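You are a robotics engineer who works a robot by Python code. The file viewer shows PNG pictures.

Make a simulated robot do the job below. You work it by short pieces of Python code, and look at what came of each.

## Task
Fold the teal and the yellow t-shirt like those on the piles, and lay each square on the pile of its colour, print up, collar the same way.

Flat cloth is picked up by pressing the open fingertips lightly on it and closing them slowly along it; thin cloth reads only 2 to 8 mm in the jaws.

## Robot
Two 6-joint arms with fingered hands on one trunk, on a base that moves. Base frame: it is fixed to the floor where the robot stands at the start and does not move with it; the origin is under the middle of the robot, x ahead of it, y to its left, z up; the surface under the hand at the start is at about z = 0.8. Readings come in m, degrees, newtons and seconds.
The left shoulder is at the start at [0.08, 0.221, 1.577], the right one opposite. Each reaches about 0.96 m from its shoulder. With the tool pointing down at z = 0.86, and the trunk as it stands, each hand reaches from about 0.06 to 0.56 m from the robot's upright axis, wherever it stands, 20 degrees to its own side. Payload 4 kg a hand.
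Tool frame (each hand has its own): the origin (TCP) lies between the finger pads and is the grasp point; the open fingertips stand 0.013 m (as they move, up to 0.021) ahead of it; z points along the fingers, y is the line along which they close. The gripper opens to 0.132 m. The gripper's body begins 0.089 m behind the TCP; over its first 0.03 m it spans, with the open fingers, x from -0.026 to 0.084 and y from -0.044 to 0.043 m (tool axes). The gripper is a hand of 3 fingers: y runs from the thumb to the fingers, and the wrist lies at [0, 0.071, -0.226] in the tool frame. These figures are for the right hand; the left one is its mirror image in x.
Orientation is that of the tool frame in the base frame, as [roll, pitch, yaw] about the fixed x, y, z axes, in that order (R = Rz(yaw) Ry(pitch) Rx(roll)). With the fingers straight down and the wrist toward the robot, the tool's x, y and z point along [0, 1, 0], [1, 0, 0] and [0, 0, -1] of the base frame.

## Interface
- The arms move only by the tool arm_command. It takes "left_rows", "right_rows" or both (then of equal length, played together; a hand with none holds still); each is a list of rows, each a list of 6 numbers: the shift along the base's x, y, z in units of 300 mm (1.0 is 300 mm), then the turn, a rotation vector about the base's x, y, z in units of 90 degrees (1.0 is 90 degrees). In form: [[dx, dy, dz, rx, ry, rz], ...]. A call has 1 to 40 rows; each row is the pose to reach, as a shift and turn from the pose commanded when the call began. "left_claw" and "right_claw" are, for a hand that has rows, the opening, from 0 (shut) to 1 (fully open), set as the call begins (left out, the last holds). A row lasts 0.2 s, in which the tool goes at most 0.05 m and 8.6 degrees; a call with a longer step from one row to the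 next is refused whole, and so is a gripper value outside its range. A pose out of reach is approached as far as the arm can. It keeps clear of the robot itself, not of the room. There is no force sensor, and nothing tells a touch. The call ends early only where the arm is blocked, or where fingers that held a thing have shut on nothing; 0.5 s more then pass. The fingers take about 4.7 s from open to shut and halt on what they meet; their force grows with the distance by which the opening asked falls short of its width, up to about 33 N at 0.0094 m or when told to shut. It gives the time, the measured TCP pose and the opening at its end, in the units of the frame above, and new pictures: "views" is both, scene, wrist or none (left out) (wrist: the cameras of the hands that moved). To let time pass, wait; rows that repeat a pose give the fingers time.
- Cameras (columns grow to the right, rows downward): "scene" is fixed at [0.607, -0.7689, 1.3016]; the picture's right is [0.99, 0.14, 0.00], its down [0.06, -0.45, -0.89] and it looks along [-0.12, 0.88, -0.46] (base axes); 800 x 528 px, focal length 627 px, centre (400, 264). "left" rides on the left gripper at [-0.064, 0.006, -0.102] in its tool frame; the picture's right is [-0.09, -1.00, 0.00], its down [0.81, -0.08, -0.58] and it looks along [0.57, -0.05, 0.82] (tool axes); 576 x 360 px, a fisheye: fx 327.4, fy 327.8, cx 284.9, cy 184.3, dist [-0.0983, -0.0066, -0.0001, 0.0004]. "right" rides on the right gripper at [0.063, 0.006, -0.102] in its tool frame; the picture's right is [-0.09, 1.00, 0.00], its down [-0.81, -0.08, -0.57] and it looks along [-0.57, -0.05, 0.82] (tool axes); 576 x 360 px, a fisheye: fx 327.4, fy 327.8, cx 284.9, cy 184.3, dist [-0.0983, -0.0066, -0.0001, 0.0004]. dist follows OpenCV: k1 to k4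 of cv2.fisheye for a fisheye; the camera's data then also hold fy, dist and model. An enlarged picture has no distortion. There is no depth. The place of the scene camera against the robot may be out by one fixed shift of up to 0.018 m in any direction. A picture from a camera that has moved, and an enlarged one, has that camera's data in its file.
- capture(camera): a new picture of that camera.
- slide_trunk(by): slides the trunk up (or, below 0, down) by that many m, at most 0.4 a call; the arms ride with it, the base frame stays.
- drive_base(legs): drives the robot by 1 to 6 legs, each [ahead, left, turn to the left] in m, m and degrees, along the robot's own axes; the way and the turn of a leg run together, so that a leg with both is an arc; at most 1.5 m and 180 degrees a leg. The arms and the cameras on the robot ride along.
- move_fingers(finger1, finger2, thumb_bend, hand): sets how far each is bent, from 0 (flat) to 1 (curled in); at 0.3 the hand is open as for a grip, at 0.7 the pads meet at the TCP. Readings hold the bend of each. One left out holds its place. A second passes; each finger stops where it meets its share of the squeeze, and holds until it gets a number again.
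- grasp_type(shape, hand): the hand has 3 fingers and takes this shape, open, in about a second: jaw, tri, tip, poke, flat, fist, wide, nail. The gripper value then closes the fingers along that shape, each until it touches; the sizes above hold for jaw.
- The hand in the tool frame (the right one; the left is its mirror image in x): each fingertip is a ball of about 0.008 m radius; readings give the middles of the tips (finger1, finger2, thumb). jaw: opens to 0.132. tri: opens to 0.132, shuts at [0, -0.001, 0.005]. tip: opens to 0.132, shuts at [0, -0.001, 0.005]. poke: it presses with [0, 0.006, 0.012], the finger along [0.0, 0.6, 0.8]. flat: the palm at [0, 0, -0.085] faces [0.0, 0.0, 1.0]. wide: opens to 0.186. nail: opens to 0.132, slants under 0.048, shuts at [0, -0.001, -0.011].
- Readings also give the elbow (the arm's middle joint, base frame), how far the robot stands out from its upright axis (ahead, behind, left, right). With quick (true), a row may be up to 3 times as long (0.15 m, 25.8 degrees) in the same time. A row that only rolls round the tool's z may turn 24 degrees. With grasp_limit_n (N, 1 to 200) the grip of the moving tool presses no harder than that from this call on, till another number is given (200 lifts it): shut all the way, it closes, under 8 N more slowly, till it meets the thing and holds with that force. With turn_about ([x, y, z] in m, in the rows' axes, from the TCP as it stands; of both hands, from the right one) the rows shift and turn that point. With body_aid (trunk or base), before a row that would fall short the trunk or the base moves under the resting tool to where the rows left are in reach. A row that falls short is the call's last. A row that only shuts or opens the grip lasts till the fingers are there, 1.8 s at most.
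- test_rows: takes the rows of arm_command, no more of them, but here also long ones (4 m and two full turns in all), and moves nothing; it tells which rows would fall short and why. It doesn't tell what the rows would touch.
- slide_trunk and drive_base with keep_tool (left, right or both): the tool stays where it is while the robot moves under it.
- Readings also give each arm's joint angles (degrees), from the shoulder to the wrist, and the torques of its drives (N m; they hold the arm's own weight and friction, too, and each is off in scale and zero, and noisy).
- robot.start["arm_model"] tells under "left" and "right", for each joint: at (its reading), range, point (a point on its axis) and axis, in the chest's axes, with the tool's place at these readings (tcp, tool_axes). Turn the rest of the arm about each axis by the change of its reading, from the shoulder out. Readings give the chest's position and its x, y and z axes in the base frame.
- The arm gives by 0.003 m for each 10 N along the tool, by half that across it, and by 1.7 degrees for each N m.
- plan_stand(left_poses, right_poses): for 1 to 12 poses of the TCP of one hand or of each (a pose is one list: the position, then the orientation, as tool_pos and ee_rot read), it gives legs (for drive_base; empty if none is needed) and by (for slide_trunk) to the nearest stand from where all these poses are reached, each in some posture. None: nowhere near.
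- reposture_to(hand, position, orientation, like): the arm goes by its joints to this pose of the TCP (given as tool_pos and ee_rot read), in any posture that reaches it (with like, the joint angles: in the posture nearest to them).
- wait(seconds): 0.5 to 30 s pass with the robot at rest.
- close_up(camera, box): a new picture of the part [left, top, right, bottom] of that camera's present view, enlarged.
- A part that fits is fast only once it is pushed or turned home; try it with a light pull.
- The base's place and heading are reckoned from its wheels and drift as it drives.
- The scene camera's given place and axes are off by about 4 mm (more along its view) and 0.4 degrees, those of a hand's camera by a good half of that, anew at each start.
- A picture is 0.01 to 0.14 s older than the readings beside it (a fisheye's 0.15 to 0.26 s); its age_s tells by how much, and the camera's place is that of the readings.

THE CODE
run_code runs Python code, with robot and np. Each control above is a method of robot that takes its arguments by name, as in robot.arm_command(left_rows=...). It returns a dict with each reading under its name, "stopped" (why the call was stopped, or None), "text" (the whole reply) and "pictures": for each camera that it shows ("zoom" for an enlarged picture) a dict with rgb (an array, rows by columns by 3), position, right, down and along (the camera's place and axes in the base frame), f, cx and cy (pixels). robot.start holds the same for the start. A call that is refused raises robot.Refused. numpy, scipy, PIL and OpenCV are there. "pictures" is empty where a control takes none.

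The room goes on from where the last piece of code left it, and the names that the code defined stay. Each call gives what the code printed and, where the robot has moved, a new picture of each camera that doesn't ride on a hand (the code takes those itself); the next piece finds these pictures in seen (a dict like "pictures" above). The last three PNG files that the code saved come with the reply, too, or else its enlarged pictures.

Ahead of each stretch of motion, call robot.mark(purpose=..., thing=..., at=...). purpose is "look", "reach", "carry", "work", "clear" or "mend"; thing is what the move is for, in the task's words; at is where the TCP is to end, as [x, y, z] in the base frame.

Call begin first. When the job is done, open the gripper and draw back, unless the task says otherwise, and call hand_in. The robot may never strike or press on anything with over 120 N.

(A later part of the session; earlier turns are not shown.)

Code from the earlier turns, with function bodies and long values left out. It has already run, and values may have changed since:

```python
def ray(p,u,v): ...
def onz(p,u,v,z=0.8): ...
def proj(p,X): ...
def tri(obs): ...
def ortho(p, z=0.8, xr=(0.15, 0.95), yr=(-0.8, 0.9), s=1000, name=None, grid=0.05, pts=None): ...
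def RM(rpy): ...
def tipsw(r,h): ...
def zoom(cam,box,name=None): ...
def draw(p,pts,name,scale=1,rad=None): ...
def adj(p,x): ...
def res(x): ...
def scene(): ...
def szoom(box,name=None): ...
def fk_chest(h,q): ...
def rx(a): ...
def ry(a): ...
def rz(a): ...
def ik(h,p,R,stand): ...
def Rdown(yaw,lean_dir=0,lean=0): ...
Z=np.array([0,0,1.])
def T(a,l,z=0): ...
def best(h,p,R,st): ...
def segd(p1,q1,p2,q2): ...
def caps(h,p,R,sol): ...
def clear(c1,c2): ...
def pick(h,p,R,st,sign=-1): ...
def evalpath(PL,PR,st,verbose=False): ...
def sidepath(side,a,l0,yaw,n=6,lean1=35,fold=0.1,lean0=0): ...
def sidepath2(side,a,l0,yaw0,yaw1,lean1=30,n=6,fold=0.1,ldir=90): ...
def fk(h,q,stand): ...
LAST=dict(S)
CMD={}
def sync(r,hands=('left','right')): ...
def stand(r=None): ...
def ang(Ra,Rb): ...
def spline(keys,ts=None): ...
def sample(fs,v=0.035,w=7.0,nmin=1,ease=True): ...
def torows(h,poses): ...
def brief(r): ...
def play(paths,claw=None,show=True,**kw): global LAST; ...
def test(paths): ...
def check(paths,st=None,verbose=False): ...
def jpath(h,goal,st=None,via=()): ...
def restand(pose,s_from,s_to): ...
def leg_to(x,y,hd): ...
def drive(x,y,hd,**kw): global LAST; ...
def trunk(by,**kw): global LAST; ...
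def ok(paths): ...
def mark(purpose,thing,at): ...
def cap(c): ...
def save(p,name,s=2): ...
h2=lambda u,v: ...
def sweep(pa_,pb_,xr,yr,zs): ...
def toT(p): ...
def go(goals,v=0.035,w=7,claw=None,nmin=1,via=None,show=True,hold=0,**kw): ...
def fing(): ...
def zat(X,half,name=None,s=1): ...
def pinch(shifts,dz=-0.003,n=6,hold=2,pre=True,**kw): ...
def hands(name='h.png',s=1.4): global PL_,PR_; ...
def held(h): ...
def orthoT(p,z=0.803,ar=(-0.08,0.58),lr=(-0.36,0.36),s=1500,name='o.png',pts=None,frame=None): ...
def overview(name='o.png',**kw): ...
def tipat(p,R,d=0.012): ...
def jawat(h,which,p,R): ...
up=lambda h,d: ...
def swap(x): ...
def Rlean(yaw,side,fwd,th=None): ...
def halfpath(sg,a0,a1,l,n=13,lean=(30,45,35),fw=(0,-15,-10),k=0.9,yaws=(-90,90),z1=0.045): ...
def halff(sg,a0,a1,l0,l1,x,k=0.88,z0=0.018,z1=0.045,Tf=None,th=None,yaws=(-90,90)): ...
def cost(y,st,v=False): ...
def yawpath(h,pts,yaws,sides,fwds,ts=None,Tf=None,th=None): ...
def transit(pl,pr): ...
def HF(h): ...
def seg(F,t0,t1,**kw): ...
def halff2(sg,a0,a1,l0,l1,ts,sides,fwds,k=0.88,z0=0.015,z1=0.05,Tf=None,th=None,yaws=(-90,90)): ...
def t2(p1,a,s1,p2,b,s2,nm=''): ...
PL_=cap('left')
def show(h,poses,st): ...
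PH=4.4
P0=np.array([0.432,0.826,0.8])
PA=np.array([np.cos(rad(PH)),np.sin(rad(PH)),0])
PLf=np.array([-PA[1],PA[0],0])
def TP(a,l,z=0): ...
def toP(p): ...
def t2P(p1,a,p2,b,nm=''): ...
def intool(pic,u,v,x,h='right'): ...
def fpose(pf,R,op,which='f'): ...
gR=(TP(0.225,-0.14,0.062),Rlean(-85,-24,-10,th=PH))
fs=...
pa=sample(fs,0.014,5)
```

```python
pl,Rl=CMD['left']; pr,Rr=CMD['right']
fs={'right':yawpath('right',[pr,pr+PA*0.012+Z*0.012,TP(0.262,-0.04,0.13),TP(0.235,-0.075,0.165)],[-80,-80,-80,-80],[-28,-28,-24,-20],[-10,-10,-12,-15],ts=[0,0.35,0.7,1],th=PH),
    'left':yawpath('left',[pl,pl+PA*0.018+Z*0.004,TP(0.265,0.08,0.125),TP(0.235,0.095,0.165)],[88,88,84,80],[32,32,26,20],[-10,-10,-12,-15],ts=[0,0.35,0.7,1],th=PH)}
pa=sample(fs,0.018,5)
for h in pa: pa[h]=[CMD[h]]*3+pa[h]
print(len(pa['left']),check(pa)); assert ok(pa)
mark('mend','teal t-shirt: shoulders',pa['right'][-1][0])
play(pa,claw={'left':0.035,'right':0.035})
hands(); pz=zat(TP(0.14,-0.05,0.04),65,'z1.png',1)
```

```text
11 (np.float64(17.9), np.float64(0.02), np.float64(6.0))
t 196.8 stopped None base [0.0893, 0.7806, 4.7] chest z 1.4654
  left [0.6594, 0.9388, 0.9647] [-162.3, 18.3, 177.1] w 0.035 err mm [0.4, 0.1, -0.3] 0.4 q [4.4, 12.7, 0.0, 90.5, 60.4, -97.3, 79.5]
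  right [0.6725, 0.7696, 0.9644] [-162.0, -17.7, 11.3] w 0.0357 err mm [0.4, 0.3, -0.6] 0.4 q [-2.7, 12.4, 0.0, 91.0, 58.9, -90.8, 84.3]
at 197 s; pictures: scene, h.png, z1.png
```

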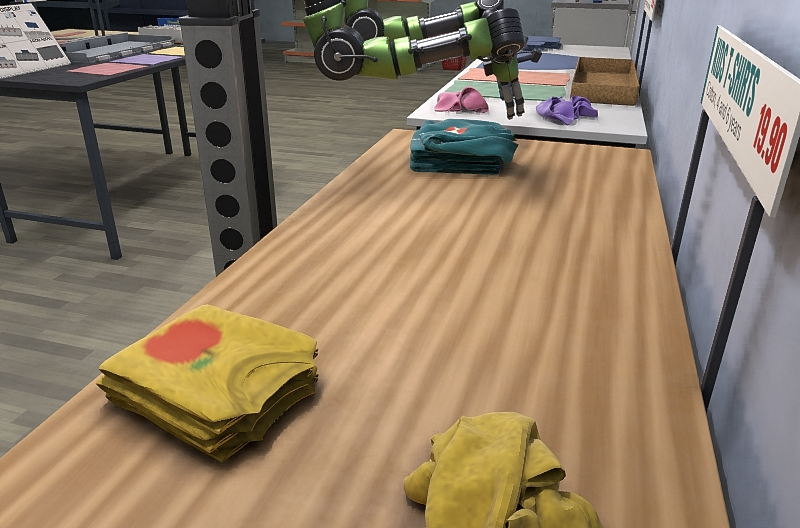

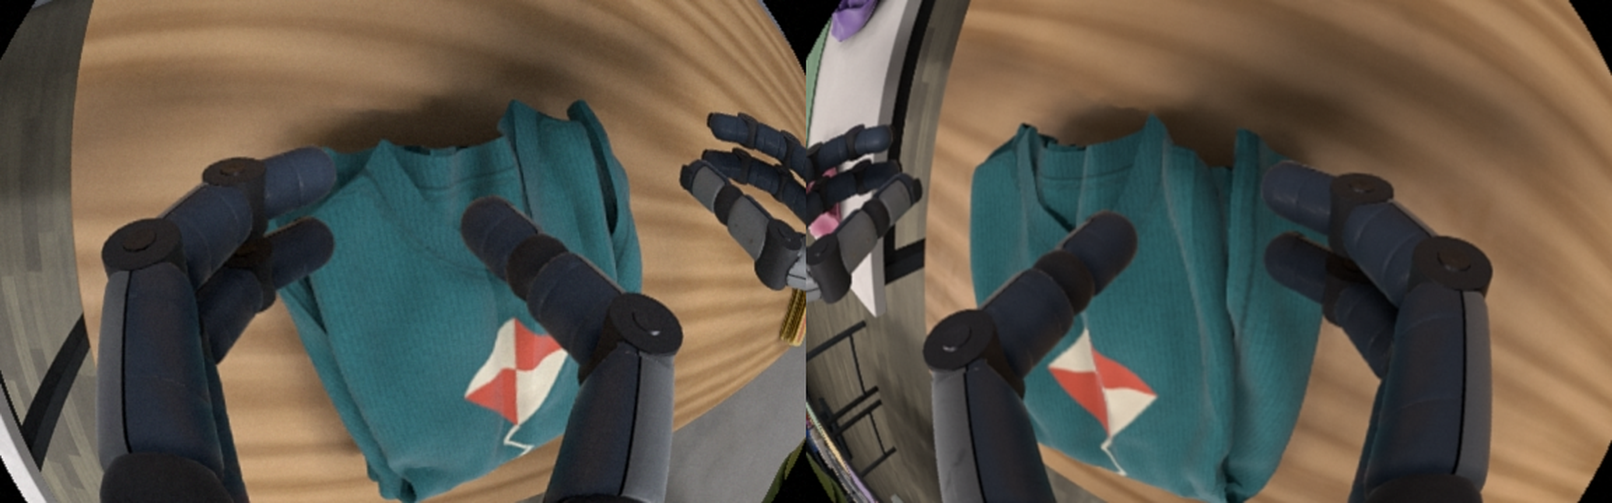

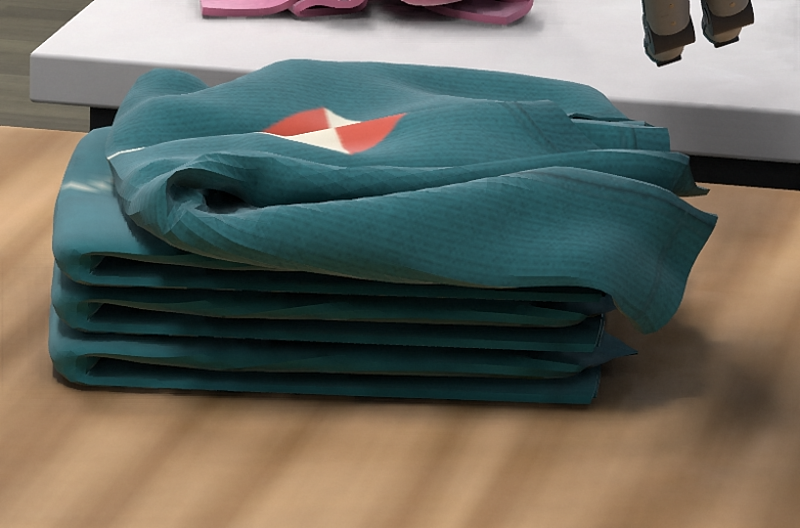

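```python
zl4=zoom('left',[170,50,480,360],'z2.png')
zr4=zoom('right',[95,50,405,360],'z3.png')
a=orthoT(PL_,z=0.88,ar=(-0.03,0.3),lr=(-0.17,0.17),s=2000,name='o1.png',frame=(P0,PA,PLf))
b=orthoT(PR_,z=0.88,ar=(-0.03,0.3),lr=(-0.17,0.17),s=2000,name='o2.png',frame=(P0,PA,PLf))
from PIL import Image
A_=Image.open('o1.png');B_=Image.open('o2.png');C_=Image.new('RGB',(A_.width*2,A_.height));C_.paste(A_,(0,0));C_.paste(B_,(A_.width,0));C_.save('o.png')
import os
zl4=zoom('left',[170,50,480,360],'z2.png')
zr4=zoom('right',[95,50,405,360],'z3.png')
```

```text
at 197 s; pictures: o.png, z2.png, z3.png
```

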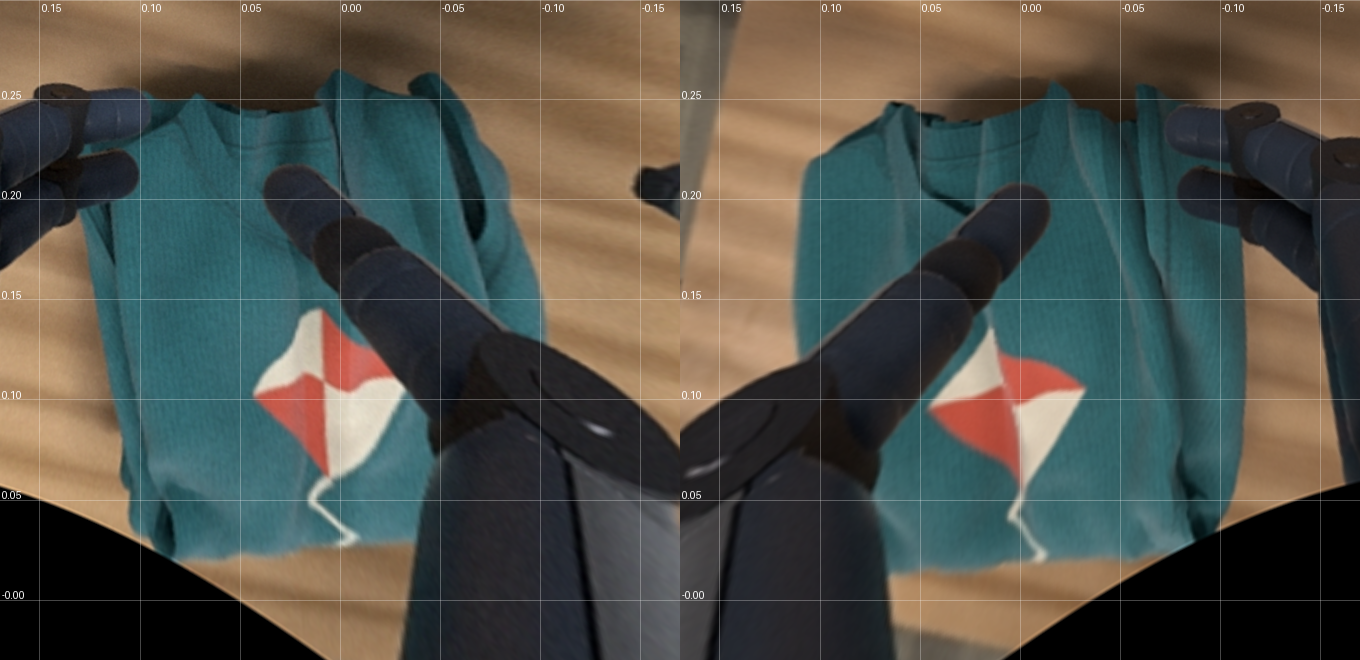

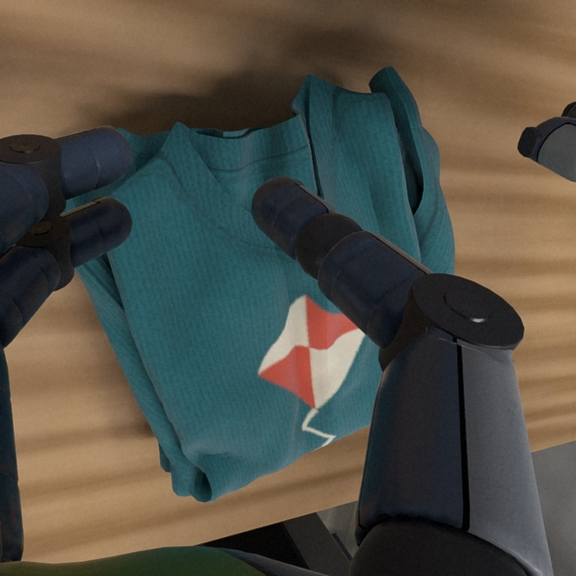

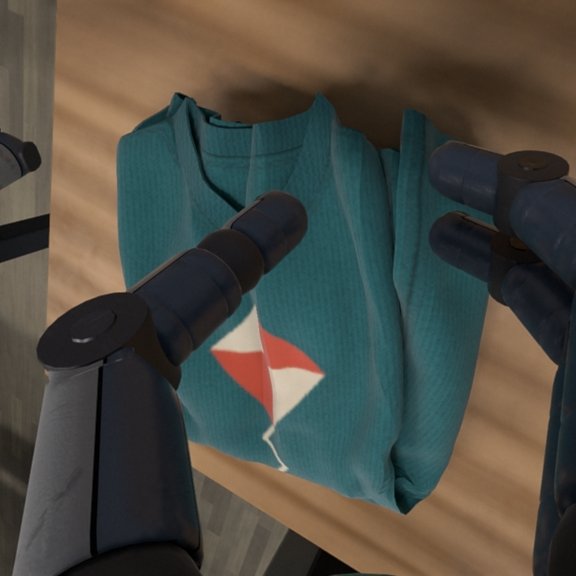

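```python
zl5=zoom('left',[230,60,450,280],'z2.png')
zr5=zoom('right',[140,60,360,280],'z3.png')
ps=zat(TP(0.24,-0.02,0.07),26,'z1.png',1)
t2P(zl4,(310,75),zr4,(320,93),'R neck')
t2P(zl4,(178,122),zr4,(177,94),'L neck')
t2P(zl4,(387,67),zr4,(405,108),'R flap corner')
t2P(zl4,(305,295),zr4,(255,303),'kite top')
t2P(zl4,(316,408),zr4,(275,428),'kite bottom')
t2P(zl4,(258,374),zr4,(211,349),'kite left')
t2P(zl4,(333,438),zr4,(288,469),'tail')
print(np.round(toP(zl4['position']),3),np.round(toP(zr4['position']),3))
```

```text
R neck [ 0.261 -0.01   0.064] [0.0032 0.0032]
L neck [0.25  0.069 0.074] [0.0024 0.0024]
R flap corner [ 0.26  -0.056  0.069] [0.0029 0.0029]
kite top [0.145 0.01  0.084] [0.0026 0.0026]
kite bottom [ 0.05  -0.001  0.074] [0.0028 0.0028]
kite left [0.1   0.043 0.081] [0.002 0.002]
tail [ 0.02  -0.013  0.075] [0.0023 0.0023]
[0.27  0.128 0.276] [ 0.271 -0.108  0.274]
at 197 s; pictures: z2.png, z3.png, z1.png
```

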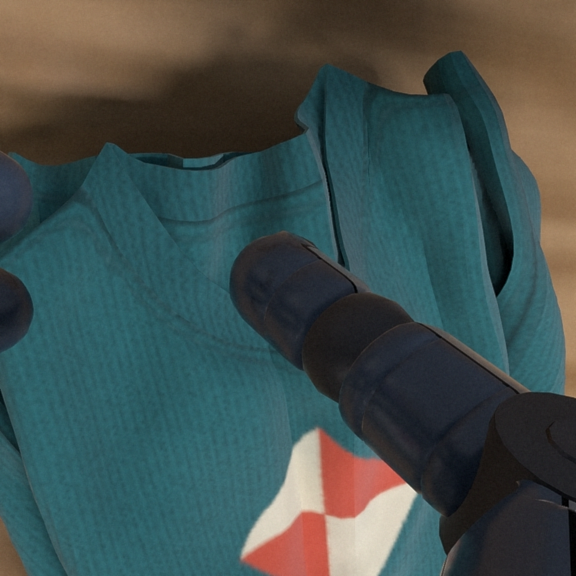

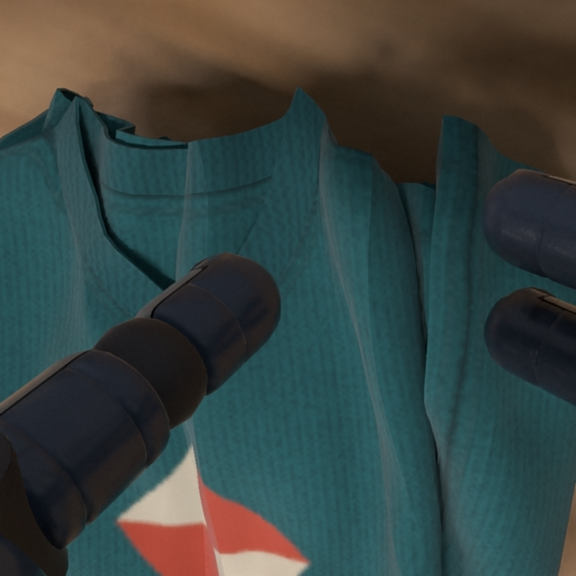

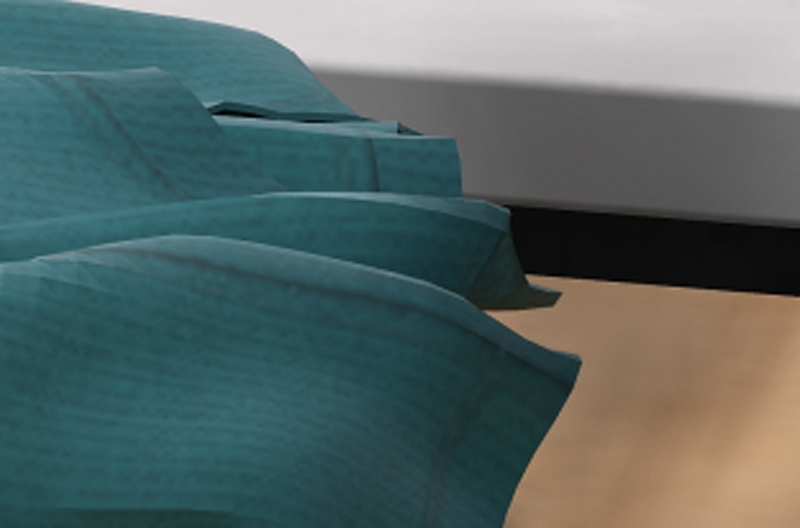

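```python
t2P(zr4,(120,137),pz,(600,85),'L shoulder')
t2P(zr5,(372,155),ps,(510,210),'R shoulder crest')
t2P(zl5,(448,97),zr5,(372,155),'R shoulder crest2')
st0=stand()
def PP(a,l,z,yaw,side,fwd): return (TP(a,l,z),Rlean(yaw,side,fwd,th=PH))
for back in (0,0.06):
  for cz in (1.58,1.52,1.465):
    st=(st0[0]-back*PA[0],st0[1]-back*PA[1],st0[2],cz); out=[]
    for fwd in (5,-5,-15):
        out.append((float(evalpath([PP(0.215,0.095,0.085,40,22,fwd)],None,st)[0]),float(evalpath(None,[PP(0.235,-0.03,0.078,-20,-22,fwd)],st)[0])))
    o2=[]
    for fwd in (-10,-25,-40):
        o2.append((evalpath([PP(0.03,0.085,0.27,0,30,fwd-10)],[PP(0.03,-0.07,0.27,0,-30,fwd-10)],st)[0],evalpath([PP(-0.10,0.085,0.02,-40,25,fwd)],[PP(-0.10,-0.07,0.02,20,-25,fwd)],st)[0]))
    print(back,cz,out,np.array(o2).tolist())
```

```text
L shoulder [0.225 0.1   0.081] [0.0051 0.0051]
R shoulder crest [ 0.25  -0.043  0.087] [0.0042 0.0042]
R shoulder crest2 [ 0.248 -0.041  0.083] [0.0026 0.0026]
0 1.58 [(-99.0, -99.0), (10.8, -99.0), (21.3, 16.8)] [[-11.3, 26.8], [6.5, 36.0], [18.9, 32.2]]
0 1.52 [(6.0, -99.0), (6.8, 14.3), (11.6, 17.3)] [[-20.2, 17.6], [-3.1, 31.5], [9.3, 26.8]]
0 1.465 [(-4.4, 3.0), (-0.9, 3.7), (4.6, 8.7)] [[-28.1, 9.4], [-12.4, 28.5], [1.3, 22.9]]
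0.06 1.58 [(-99.0, -99.0), (-99.0, -99.0), (-99.0, -99.0)] [[-11.8, 23.6], [4.5, 41.2], [24.7, 38.1]]
0.06 1.52 [(-99.0, -99.0), (-99.0, -99.0), (17.1, 7.3)] [[-20.2, 13.8], [-4.8, 31.7], [15.4, 33.3]]
0.06 1.465 [(-99.0, -99.0), (5.0, -99.0), (8.6, 14.2)] [[-27.5, 5.2], [-13.4, 23.3], [6.1, 29.9]]
at 197 s; pictures: none, as the robot has not moved
```

```python
mark('mend','teal t-shirt: shoulders',TP(0.24,-0.035,0.125))
gl=PP(0.212,0.098,0.128,42,22,-5); gr=PP(0.242,-0.036,0.128,-20,-20,-5)
st=(*stand()[:3],1.52)
print(evalpath([gl],[gr],st))
trunk(0.055,keep_tool='both')
fs={'left':yawpath('left',[CMD['left'][0],gl[0]],[80,42],[20,22],[-15,-5],th=PH),'right':yawpath('right',[CMD['right'][0],gr[0]],[-80,-20],[-20,-20],[-15,-5],th=PH)}
pa=sample(fs,0.02,8); print(len(pa['left']),check(pa)); assert ok(pa)
play(pa)
hands(); zl6=zoom('left',[170,80,430,340],'z2.png'); zr6=zoom('right',[150,80,410,340],'z3.png')
```

```text
(np.float64(0.9), np.float64(0.051), 0)
t 198.3 stopped None base [0.0893, 0.7806, 4.7] chest z 1.5189
  left [0.659, 0.9391, 0.9648] [-162.3, 18.3, 177.0] w 0.035 err mm [0.0, 0.0, 0.0] 0.0 q [4.4, 12.2, 0.0, 82.3, 59.7, -93.0, 71.9]
  right [0.6726, 0.7698, 0.9642] [-162.0, -17.6, 11.3] w 0.0357 err mm [0.0, 0.0, 0.0] 0.0 q [-2.7, 12.0, 0.0, 82.6, 59.1, -86.3, 76.8]
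9 (np.float64(0.8), np.float64(0.051), np.float64(7.0))
t 200.6 stopped None base [0.0893, 0.7806, 4.7] chest z 1.5187
  left [0.6358, 0.9399, 0.9282] [-168.3, 19.5, 138.5] w 0.035 err mm [-0.1, -0.1, 0.2] 0.2 q [2.7, 21.9, 0.0, 64.5, 47.5, -114.6, 40.7]
  right [0.6752, 0.8086, 0.9283] [-178.1, -20.6, 74.1] w 0.0357 err mm [-0.8, -0.1, 0.3] 0.3 q [-10.4, 31.0, 0.0, 52.3, 37.4, -110.5, 27.9]
at 201 s; pictures: scene, h.png, z2.png, z3.png
```

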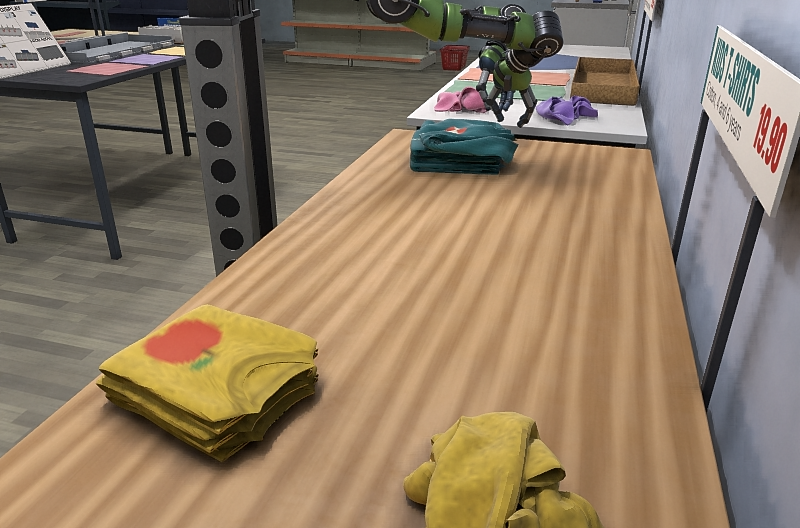

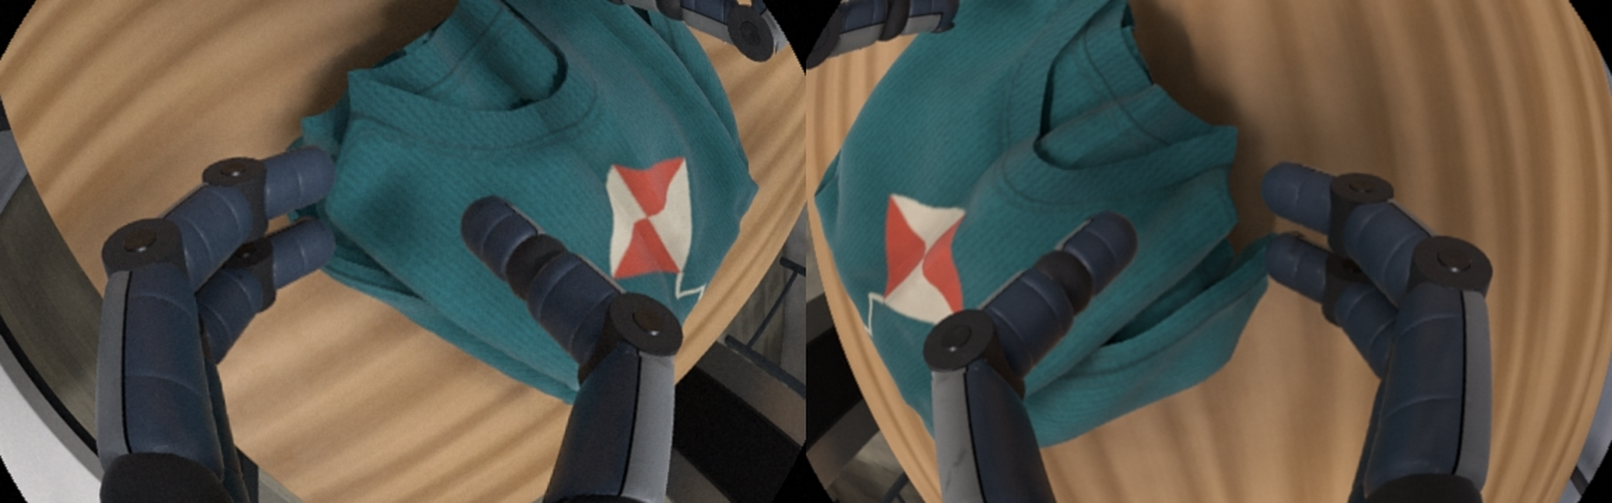

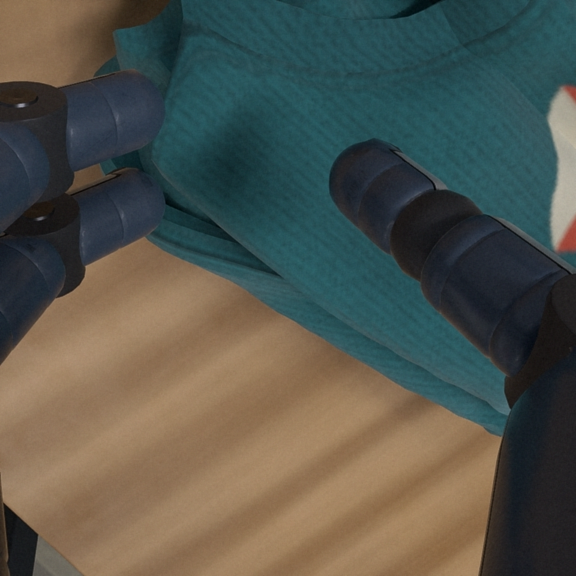

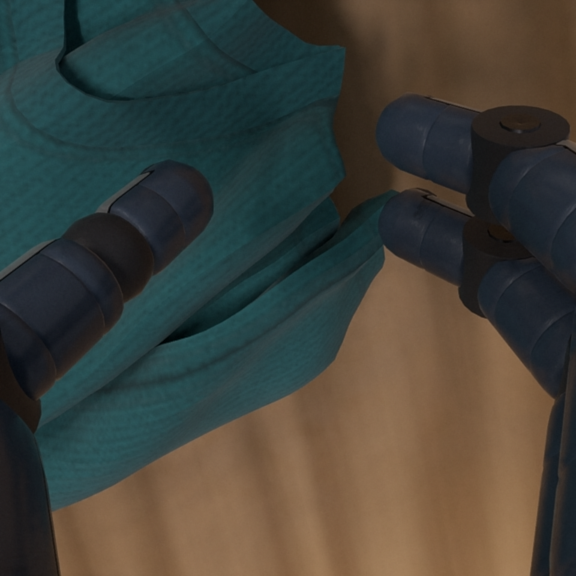

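```python
t2P(zr6,(343,176),ps,(510,210),'R shoulder corner')
t2P(zr6,(343,176),zl5,(448,97),'R shoulder corner')
t2P(zr6,(343,176),zr5,(372,155),'R shoulder corner')
t2P(zr6,(346,47),zr5,(300,88),'R neck')
t2P(zr6,(392,190),zr5,(443,117),'R flap corner')
t2P(zr6,(335,205),zr5,(402,183),'hem under')
t2P(zl6,(155,160),zr4,(120,137),'L shoulder')
t2P(PL_,(348/1.4,72/1.4),zl5,(108,142),'L neck')
t2P(PL_,(303/1.4,118/1.4),zl5,(12,155),'L hem peak')
t2P(zl6,(280,275),zl4,(123,310),'L seam in')
for h,pic in (('l',zl6),('r',zr6)): print(np.round(toP(pic['position']),3))
for q in ((155,160),(150,235),(165,205),(100,70),(108,170)):
    print(q,[np.round(toP(onz(zl6,*q,z)),3)[:2].tolist() for z in (0.83,0.85,0.87,0.885)])
```

```text
R shoulder corner [ 0.25  -0.044  0.087] [0.0034 0.0034]
R shoulder corner [ 0.248 -0.045  0.078] [0.0017 0.0017]
R shoulder corner [ 0.247 -0.043  0.09 ] [0.0007 0.0007]
R neck [ 0.26  -0.013  0.073] [0.0012 0.0012]
R flap corner [ 0.257 -0.056  0.072] [0.0004 0.0004]
hem under [ 0.241 -0.051  0.085] [0.0012 0.0012]
L shoulder [0.219 0.111 0.074] [0.001 0.001]
L neck [0.252 0.067 0.065] [0.0003 0.0003]
L hem peak [0.251 0.092 0.039] [0.001 0.001]
L seam in [0.163 0.112 0.07 ] [0.0013 0.0013]
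[0.25  0.097 0.243]
[ 0.258 -0.017  0.246]
(155, 160) [[0.212, 0.114], [0.216, 0.113], [0.22, 0.111], [0.222, 0.11]]
(150, 235) [[0.195, 0.136], [0.2, 0.133], [0.205, 0.129], [0.209, 0.126]]
(165, 205) [[0.198, 0.124], [0.203, 0.122], [0.208, 0.119], [0.212, 0.117]]
(100, 70) [[0.247, 0.104], [0.247, 0.104], [0.248, 0.103], [0.248, 0.102]]
(108, 170) [[0.222, 0.128], [0.225, 0.125], [0.227, 0.122], [0.229, 0.12]]
at 201 s; pictures: none, as the robot has not moved
```

```python
RL=Rlean(40,32,-4,th=PH); RR=Rlean(-12,-20,-4,th=PH)
gl=fpose(TP(0.230,0.119,0.071),RL,0.035); gr=fpose(TP(0.263,-0.033,0.079),RR,0.035)
for g in (gl,gr): print('thumb',np.round(toP(g[0]+g[1]@[0,-0.0265,0.004]),3),[np.round(toP(g[0]+g[1]@[x,0.0255,0.005]),3).tolist() for x in (-0.012,0.012)])
print(evalpath([gl],[gr],stand()))
go({'left':gl,'right':gr},v=0.015,w=5)
hands(); ps=zat(TP(0.22,-0.02,0.07),36,'z1.png',1)
```

```text
thumb [0.19  0.09  0.087] [[0.238, 0.111, 0.076], [0.222, 0.127, 0.066]]
thumb [ 0.212 -0.023  0.08 ] [[0.261, -0.044, 0.075], [0.265, -0.022, 0.083]]
(np.float64(4.6), np.float64(0.07), 0)
t 202.9 stopped None base [0.0893, 0.7806, 4.7] chest z 1.5187
  left [0.6334, 0.9486, 0.8827] [-161.0, 26.7, 139.1] w 0.035 err mm [0.4, -0.6, 0.1] 0.2 q [7.0, 28.4, 0.0, 41.6, 48.7, -110.5, 22.2]
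  right [0.6712, 0.8151, 0.8841] [-180.0, -20.8, 82.4] w 0.0353 err mm [-0.1, 0.2, 0.3] 0.5 q [-11.8, 36.4, 0.0, 35.4, 31.6, -103.1, 15.0]
at 203 s; pictures: scene, h.png, z1.png
```

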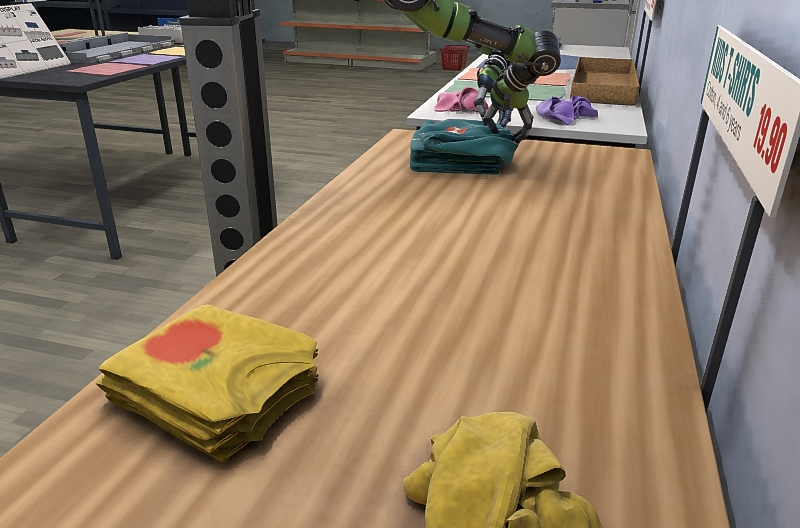

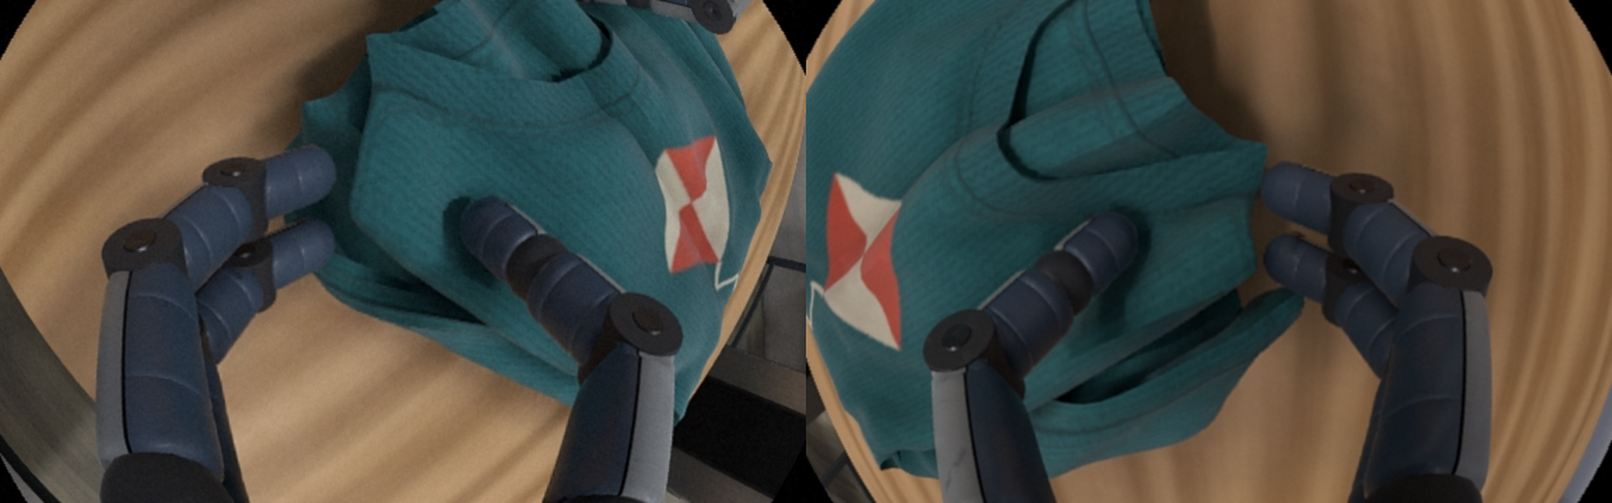

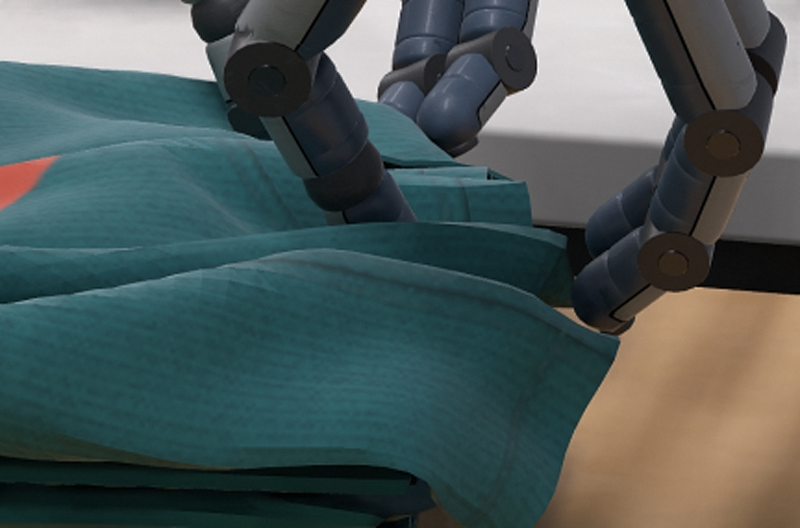

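```python
pinch({'left':-RL[:,1]*0.016,'right':-RR[:,1]*0.016},dz=-0.003,n=6,hold=2)
print(held('left'),held('right'))
hands(); ps=zat(TP(0.22,-0.02,0.07),36,'z1.png',1)
```

```text
t 205.0 stopped None base [0.0894, 0.7806, 4.7] chest z 1.5187
  left [0.6213, 0.9384, 0.8842] [-161.0, 26.7, 139.1] w 0.0 err mm [-0.0, -0.9, -0.0] 0.2 q [6.1, 24.7, 0.0, 48.0, 50.0, -111.6, 24.9]
  right [0.6549, 0.8165, 0.8822] [179.9, -20.7, 82.5] w 0.0 err mm [-0.5, -0.5, 1.3] 0.5 q [-12.5, 32.0, 0.0, 43.0, 32.3, -105.3, 17.2]
0.0131 0.0107
at 205 s; pictures: scene, h.png, z1.png
```

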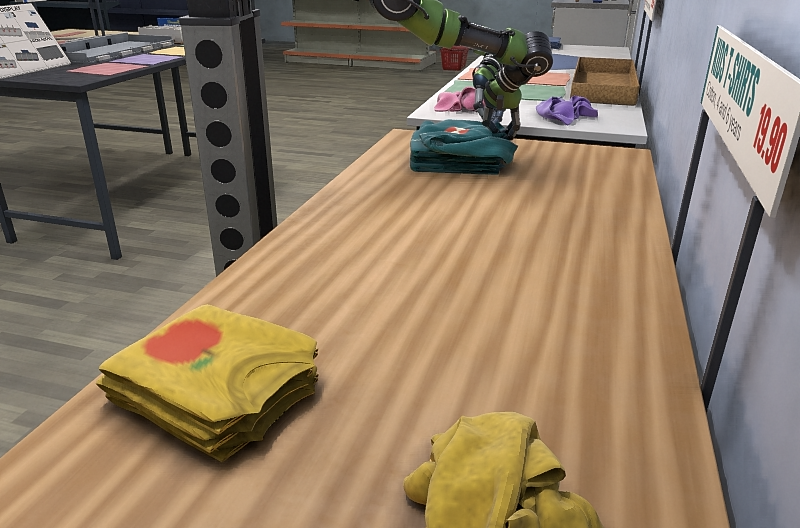

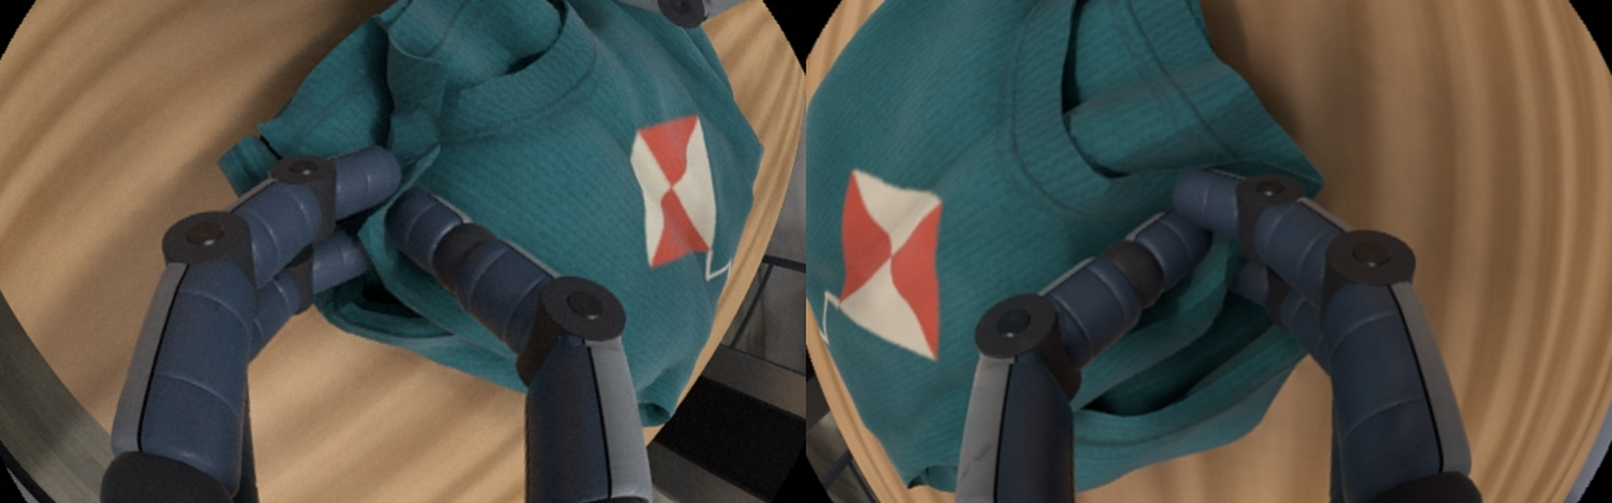

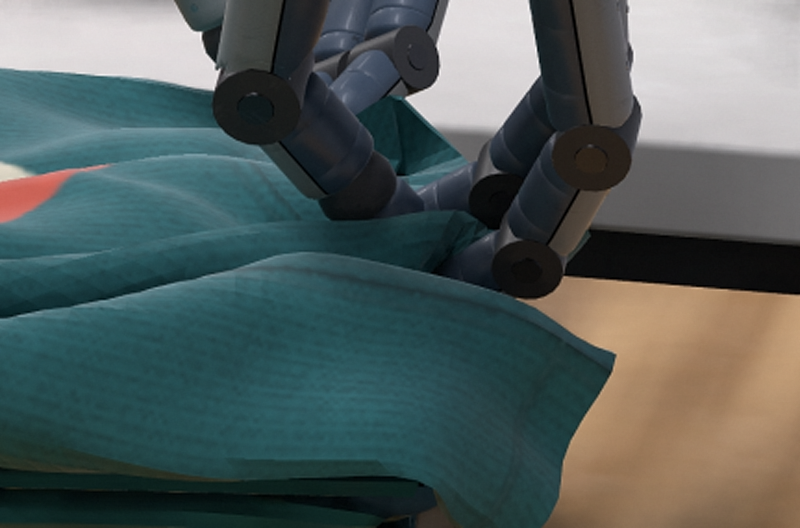

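```python
fs={'left':yawpath('left',[CMD['left'][0],TP(0.185,0.088,0.145),TP(0.125,0.083,0.21)],[40,34,22],[32,32,32],[-4,-22,-40],th=PH),
    'right':yawpath('right',[CMD['right'][0],TP(0.21,-0.045,0.145),TP(0.14,-0.066,0.215)],[-12,-12,-10],[-20,-25,-30],[-4,-22,-40],th=PH)}
pa=sample(fs,0.025,6); print(len(pa['left']),check(pa)); assert ok(pa)
mark('mend','teal t-shirt: open the top half',pa['right'][-1][0])
play(pa); print(held('left'),held('right'))
hands(); ps=zat(TP(0.12,-0.02,0.11),75,'z1.png',1)
```

```text
9 (np.float64(3.1), np.float64(0.058), np.float64(13.0))
t 208.5 stopped None base [0.0893, 0.7806, 4.7] chest z 1.5187
  left [0.55, 0.9177, 1.01] [148.8, 42.6, 104.1] w 0.0 err mm [-0.3, -0.6, 0.0] 0.3 q [4.5, -10.3, 0.0, 112.8, 44.5, -104.5, 12.2]
  right [0.5754, 0.7705, 1.0154] [140.7, -33.7, 97.1] w 0.0 err mm [-1.3, -0.4, 0.4] 0.4 q [-8.5, -7.9, 0.0, 113.7, 34.2, -100.2, 13.9]
0.0117 0.006
at 209 s; pictures: scene, h.png, z1.png
```

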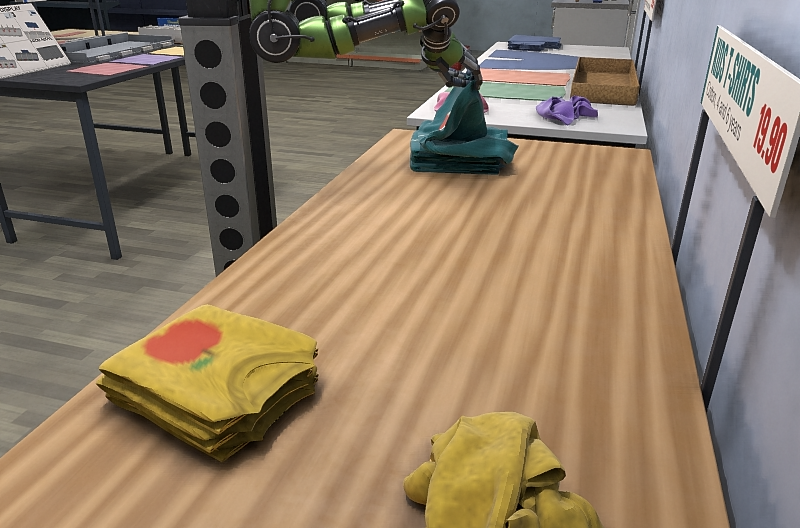

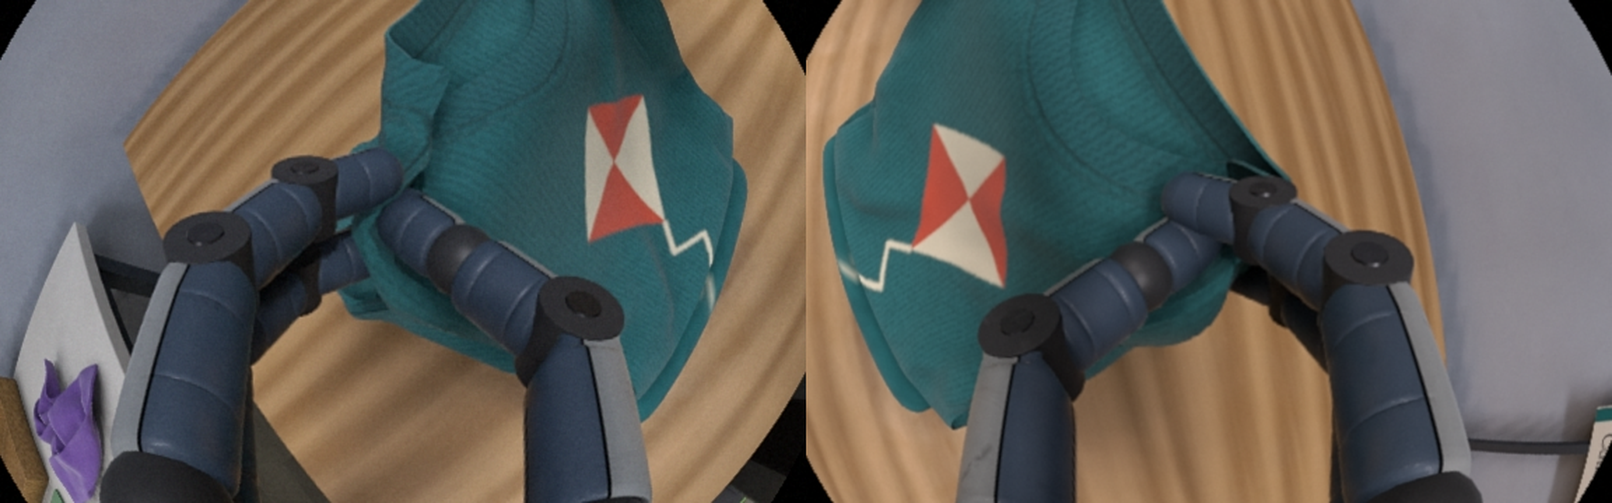

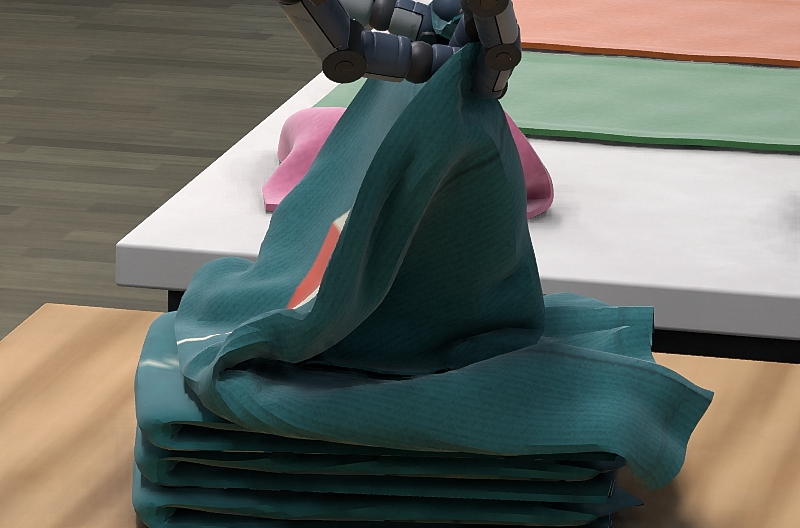

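```python
def mk(fw,sd):
    return {'left':yawpath('left',[CMD['left'][0],TP(0.04,0.082,0.245),TP(-0.055,0.08,0.205),TP(-0.11,0.08,0.115),TP(-0.112,0.08,0.028)],[22,5,-12,-25,-30],[32,*sd],[-40,*fw],th=PH),
    'right':yawpath('right',[CMD['right'][0],TP(0.05,-0.064,0.25),TP(-0.05,-0.063,0.21),TP(-0.115,-0.063,0.12),TP(-0.125,-0.063,0.028)],[-10,-3,5,12,15],[-30,*[-s for s in sd]],[-40,*fw],th=PH)}
best=None
for fw,sd in (((-52,-52,-42,-28),(32,32,30,24)),((-55,-55,-45,-30),(30,28,26,22)),((-50,-48,-38,-25),(36,36,32,25))):
    pa=sample(mk(fw,sd),0.035,7); c=check(pa); o=ok(pa); print(len(pa['left']),c,o)
    if o and best is None: best=pa
mark('mend','teal t-shirt: open the top half',best['right'][-1][0])
play(best); print(held('left'),held('right'))
hands(); ps=zat(TP(0.06,-0.02,0.05),90,'z1.png',1)
```

```text
14 (np.float64(12.0), np.float64(0.053), np.float64(9.4)) True
14 (np.float64(12.0), np.float64(0.044), np.float64(13.1)) True
14 (np.float64(11.6), np.float64(0.058), np.float64(7.2)) True
t 211.9 stopped None base [0.0893, 0.7806, 4.7] chest z 1.5188
  left [0.3121, 0.8958, 0.8284] [143.6, 6.5, 62.6] w 0.0 err mm [-2.1, -1.4, 0.4] 0.3 q [-29.8, -36.6, 0.0, 108.1, 6.5, -75.5, -4.4]
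  right [0.3098, 0.7538, 0.8286] [145.5, -15.2, 114.3] w 0.0 err mm [-2.4, 0.2, 0.6] 0.5 q [-46.3, -33.7, 0.0, 106.2, 17.0, -71.5, 20.6]
0.0108 0.0048
at 212 s; pictures: scene, h.png, z1.png
```

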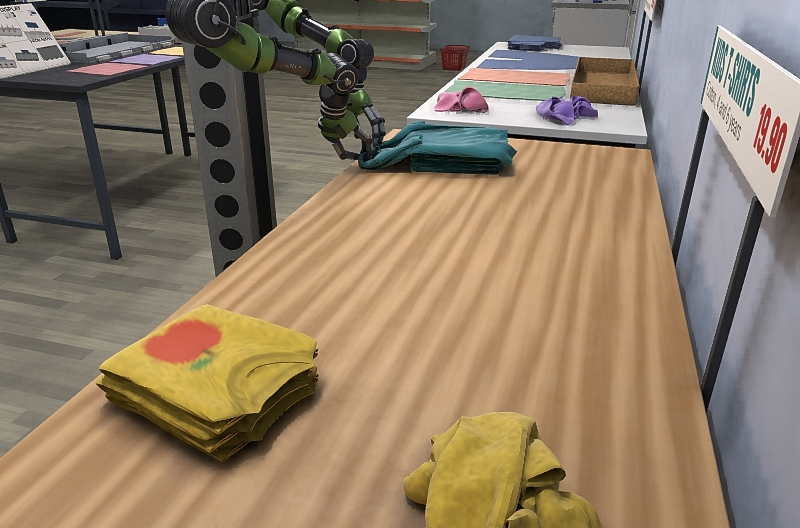

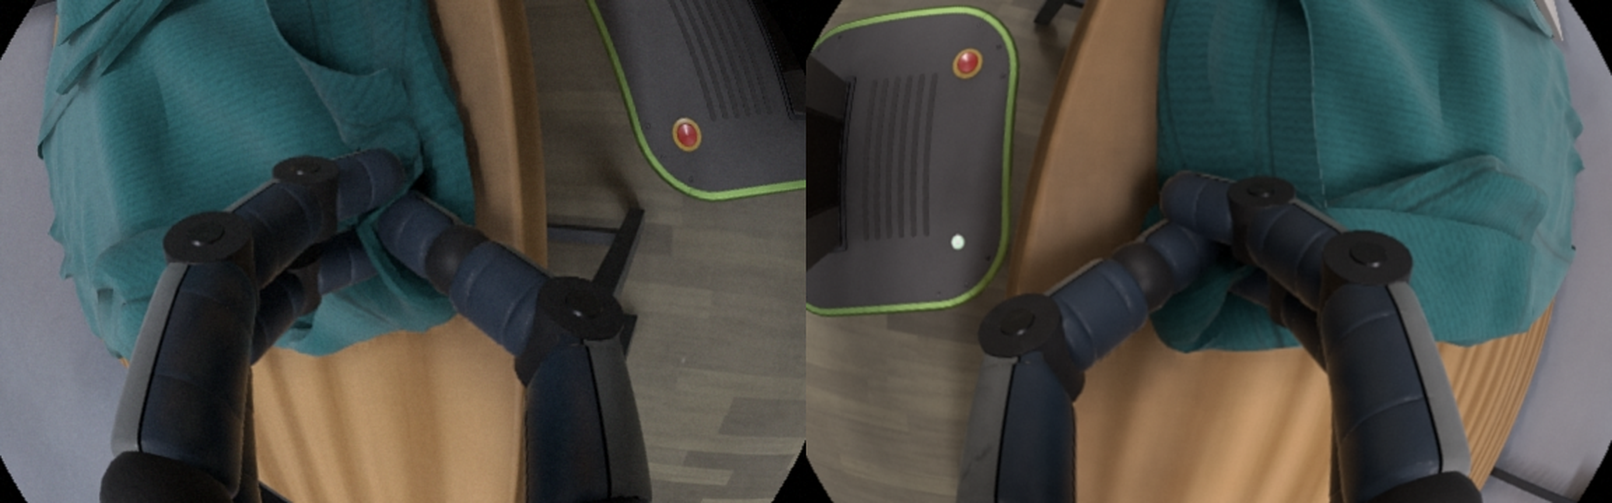

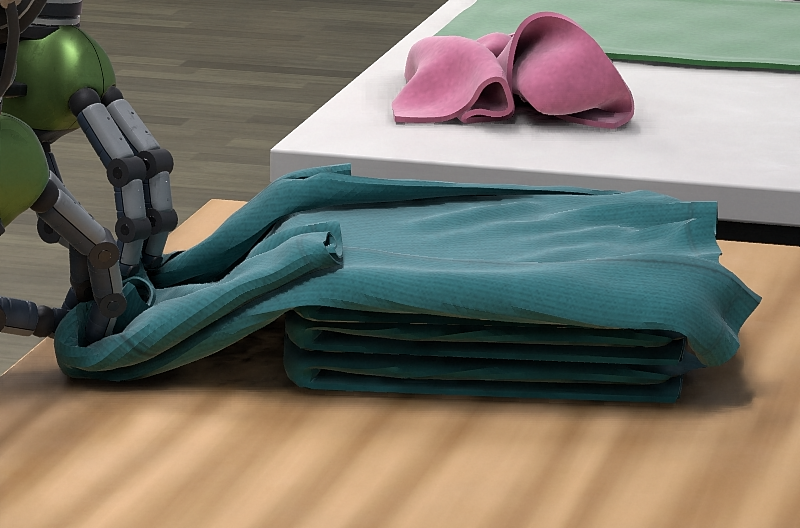

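```python
pl,Rl=CMD['left']
f=yawpath('left',[pl,pl+Z*0.035,TP(-0.06,0.10,0.15),TP(0.07,0.12,0.22),TP(0.19,0.115,0.22)],[-30,-30,0,45,85],[24,24,24,20,14],[-28,-30,-35,-28,-16],ts=[0,0.12,0.4,0.7,1],th=PH)
pa=sample({'left':f},0.04,8.4); pa['left']=[CMD['left']]*2+pa['left']
print(len(pa['left']),check(pa)); assert ok(pa)
mark('mend','teal t-shirt: left hem corner',pa['left'][-1][0])
play(pa,claw={'left':0.06})
hands(); ps=zat(TP(0.06,-0.02,0.05),90,'z1.png',1)
o=orthoT(PL_,z=0.87,ar=(-0.17,0.3),lr=(-0.2,0.2),s=1800,name='o1.png',frame=(P0,PA,PLf))
```

```text
19 (np.float64(0.9), 1, np.float64(9.9))
t 218.3 stopped None base [0.0893, 0.7806, 4.7] chest z 1.5187
  left [0.6126, 0.9545, 1.0204] [-166.9, 17.1, -178.7] w 0.0608 err mm [-0.0, -0.7, 0.4] 0.2 q [5.0, 4.8, 0.0, 102.8, 55.4, -96.8, 85.6]
  right [0.3105, 0.7532, 0.8287] [145.6, -15.2, 114.4] w 0.0 err mm [-1.7, -0.4, 0.7] 0.5 q [-46.3, -33.8, 0.0, 106.3, 16.9, -71.6, 20.7]
at 218 s; pictures: scene, h.png, z1.png, o1.png
```

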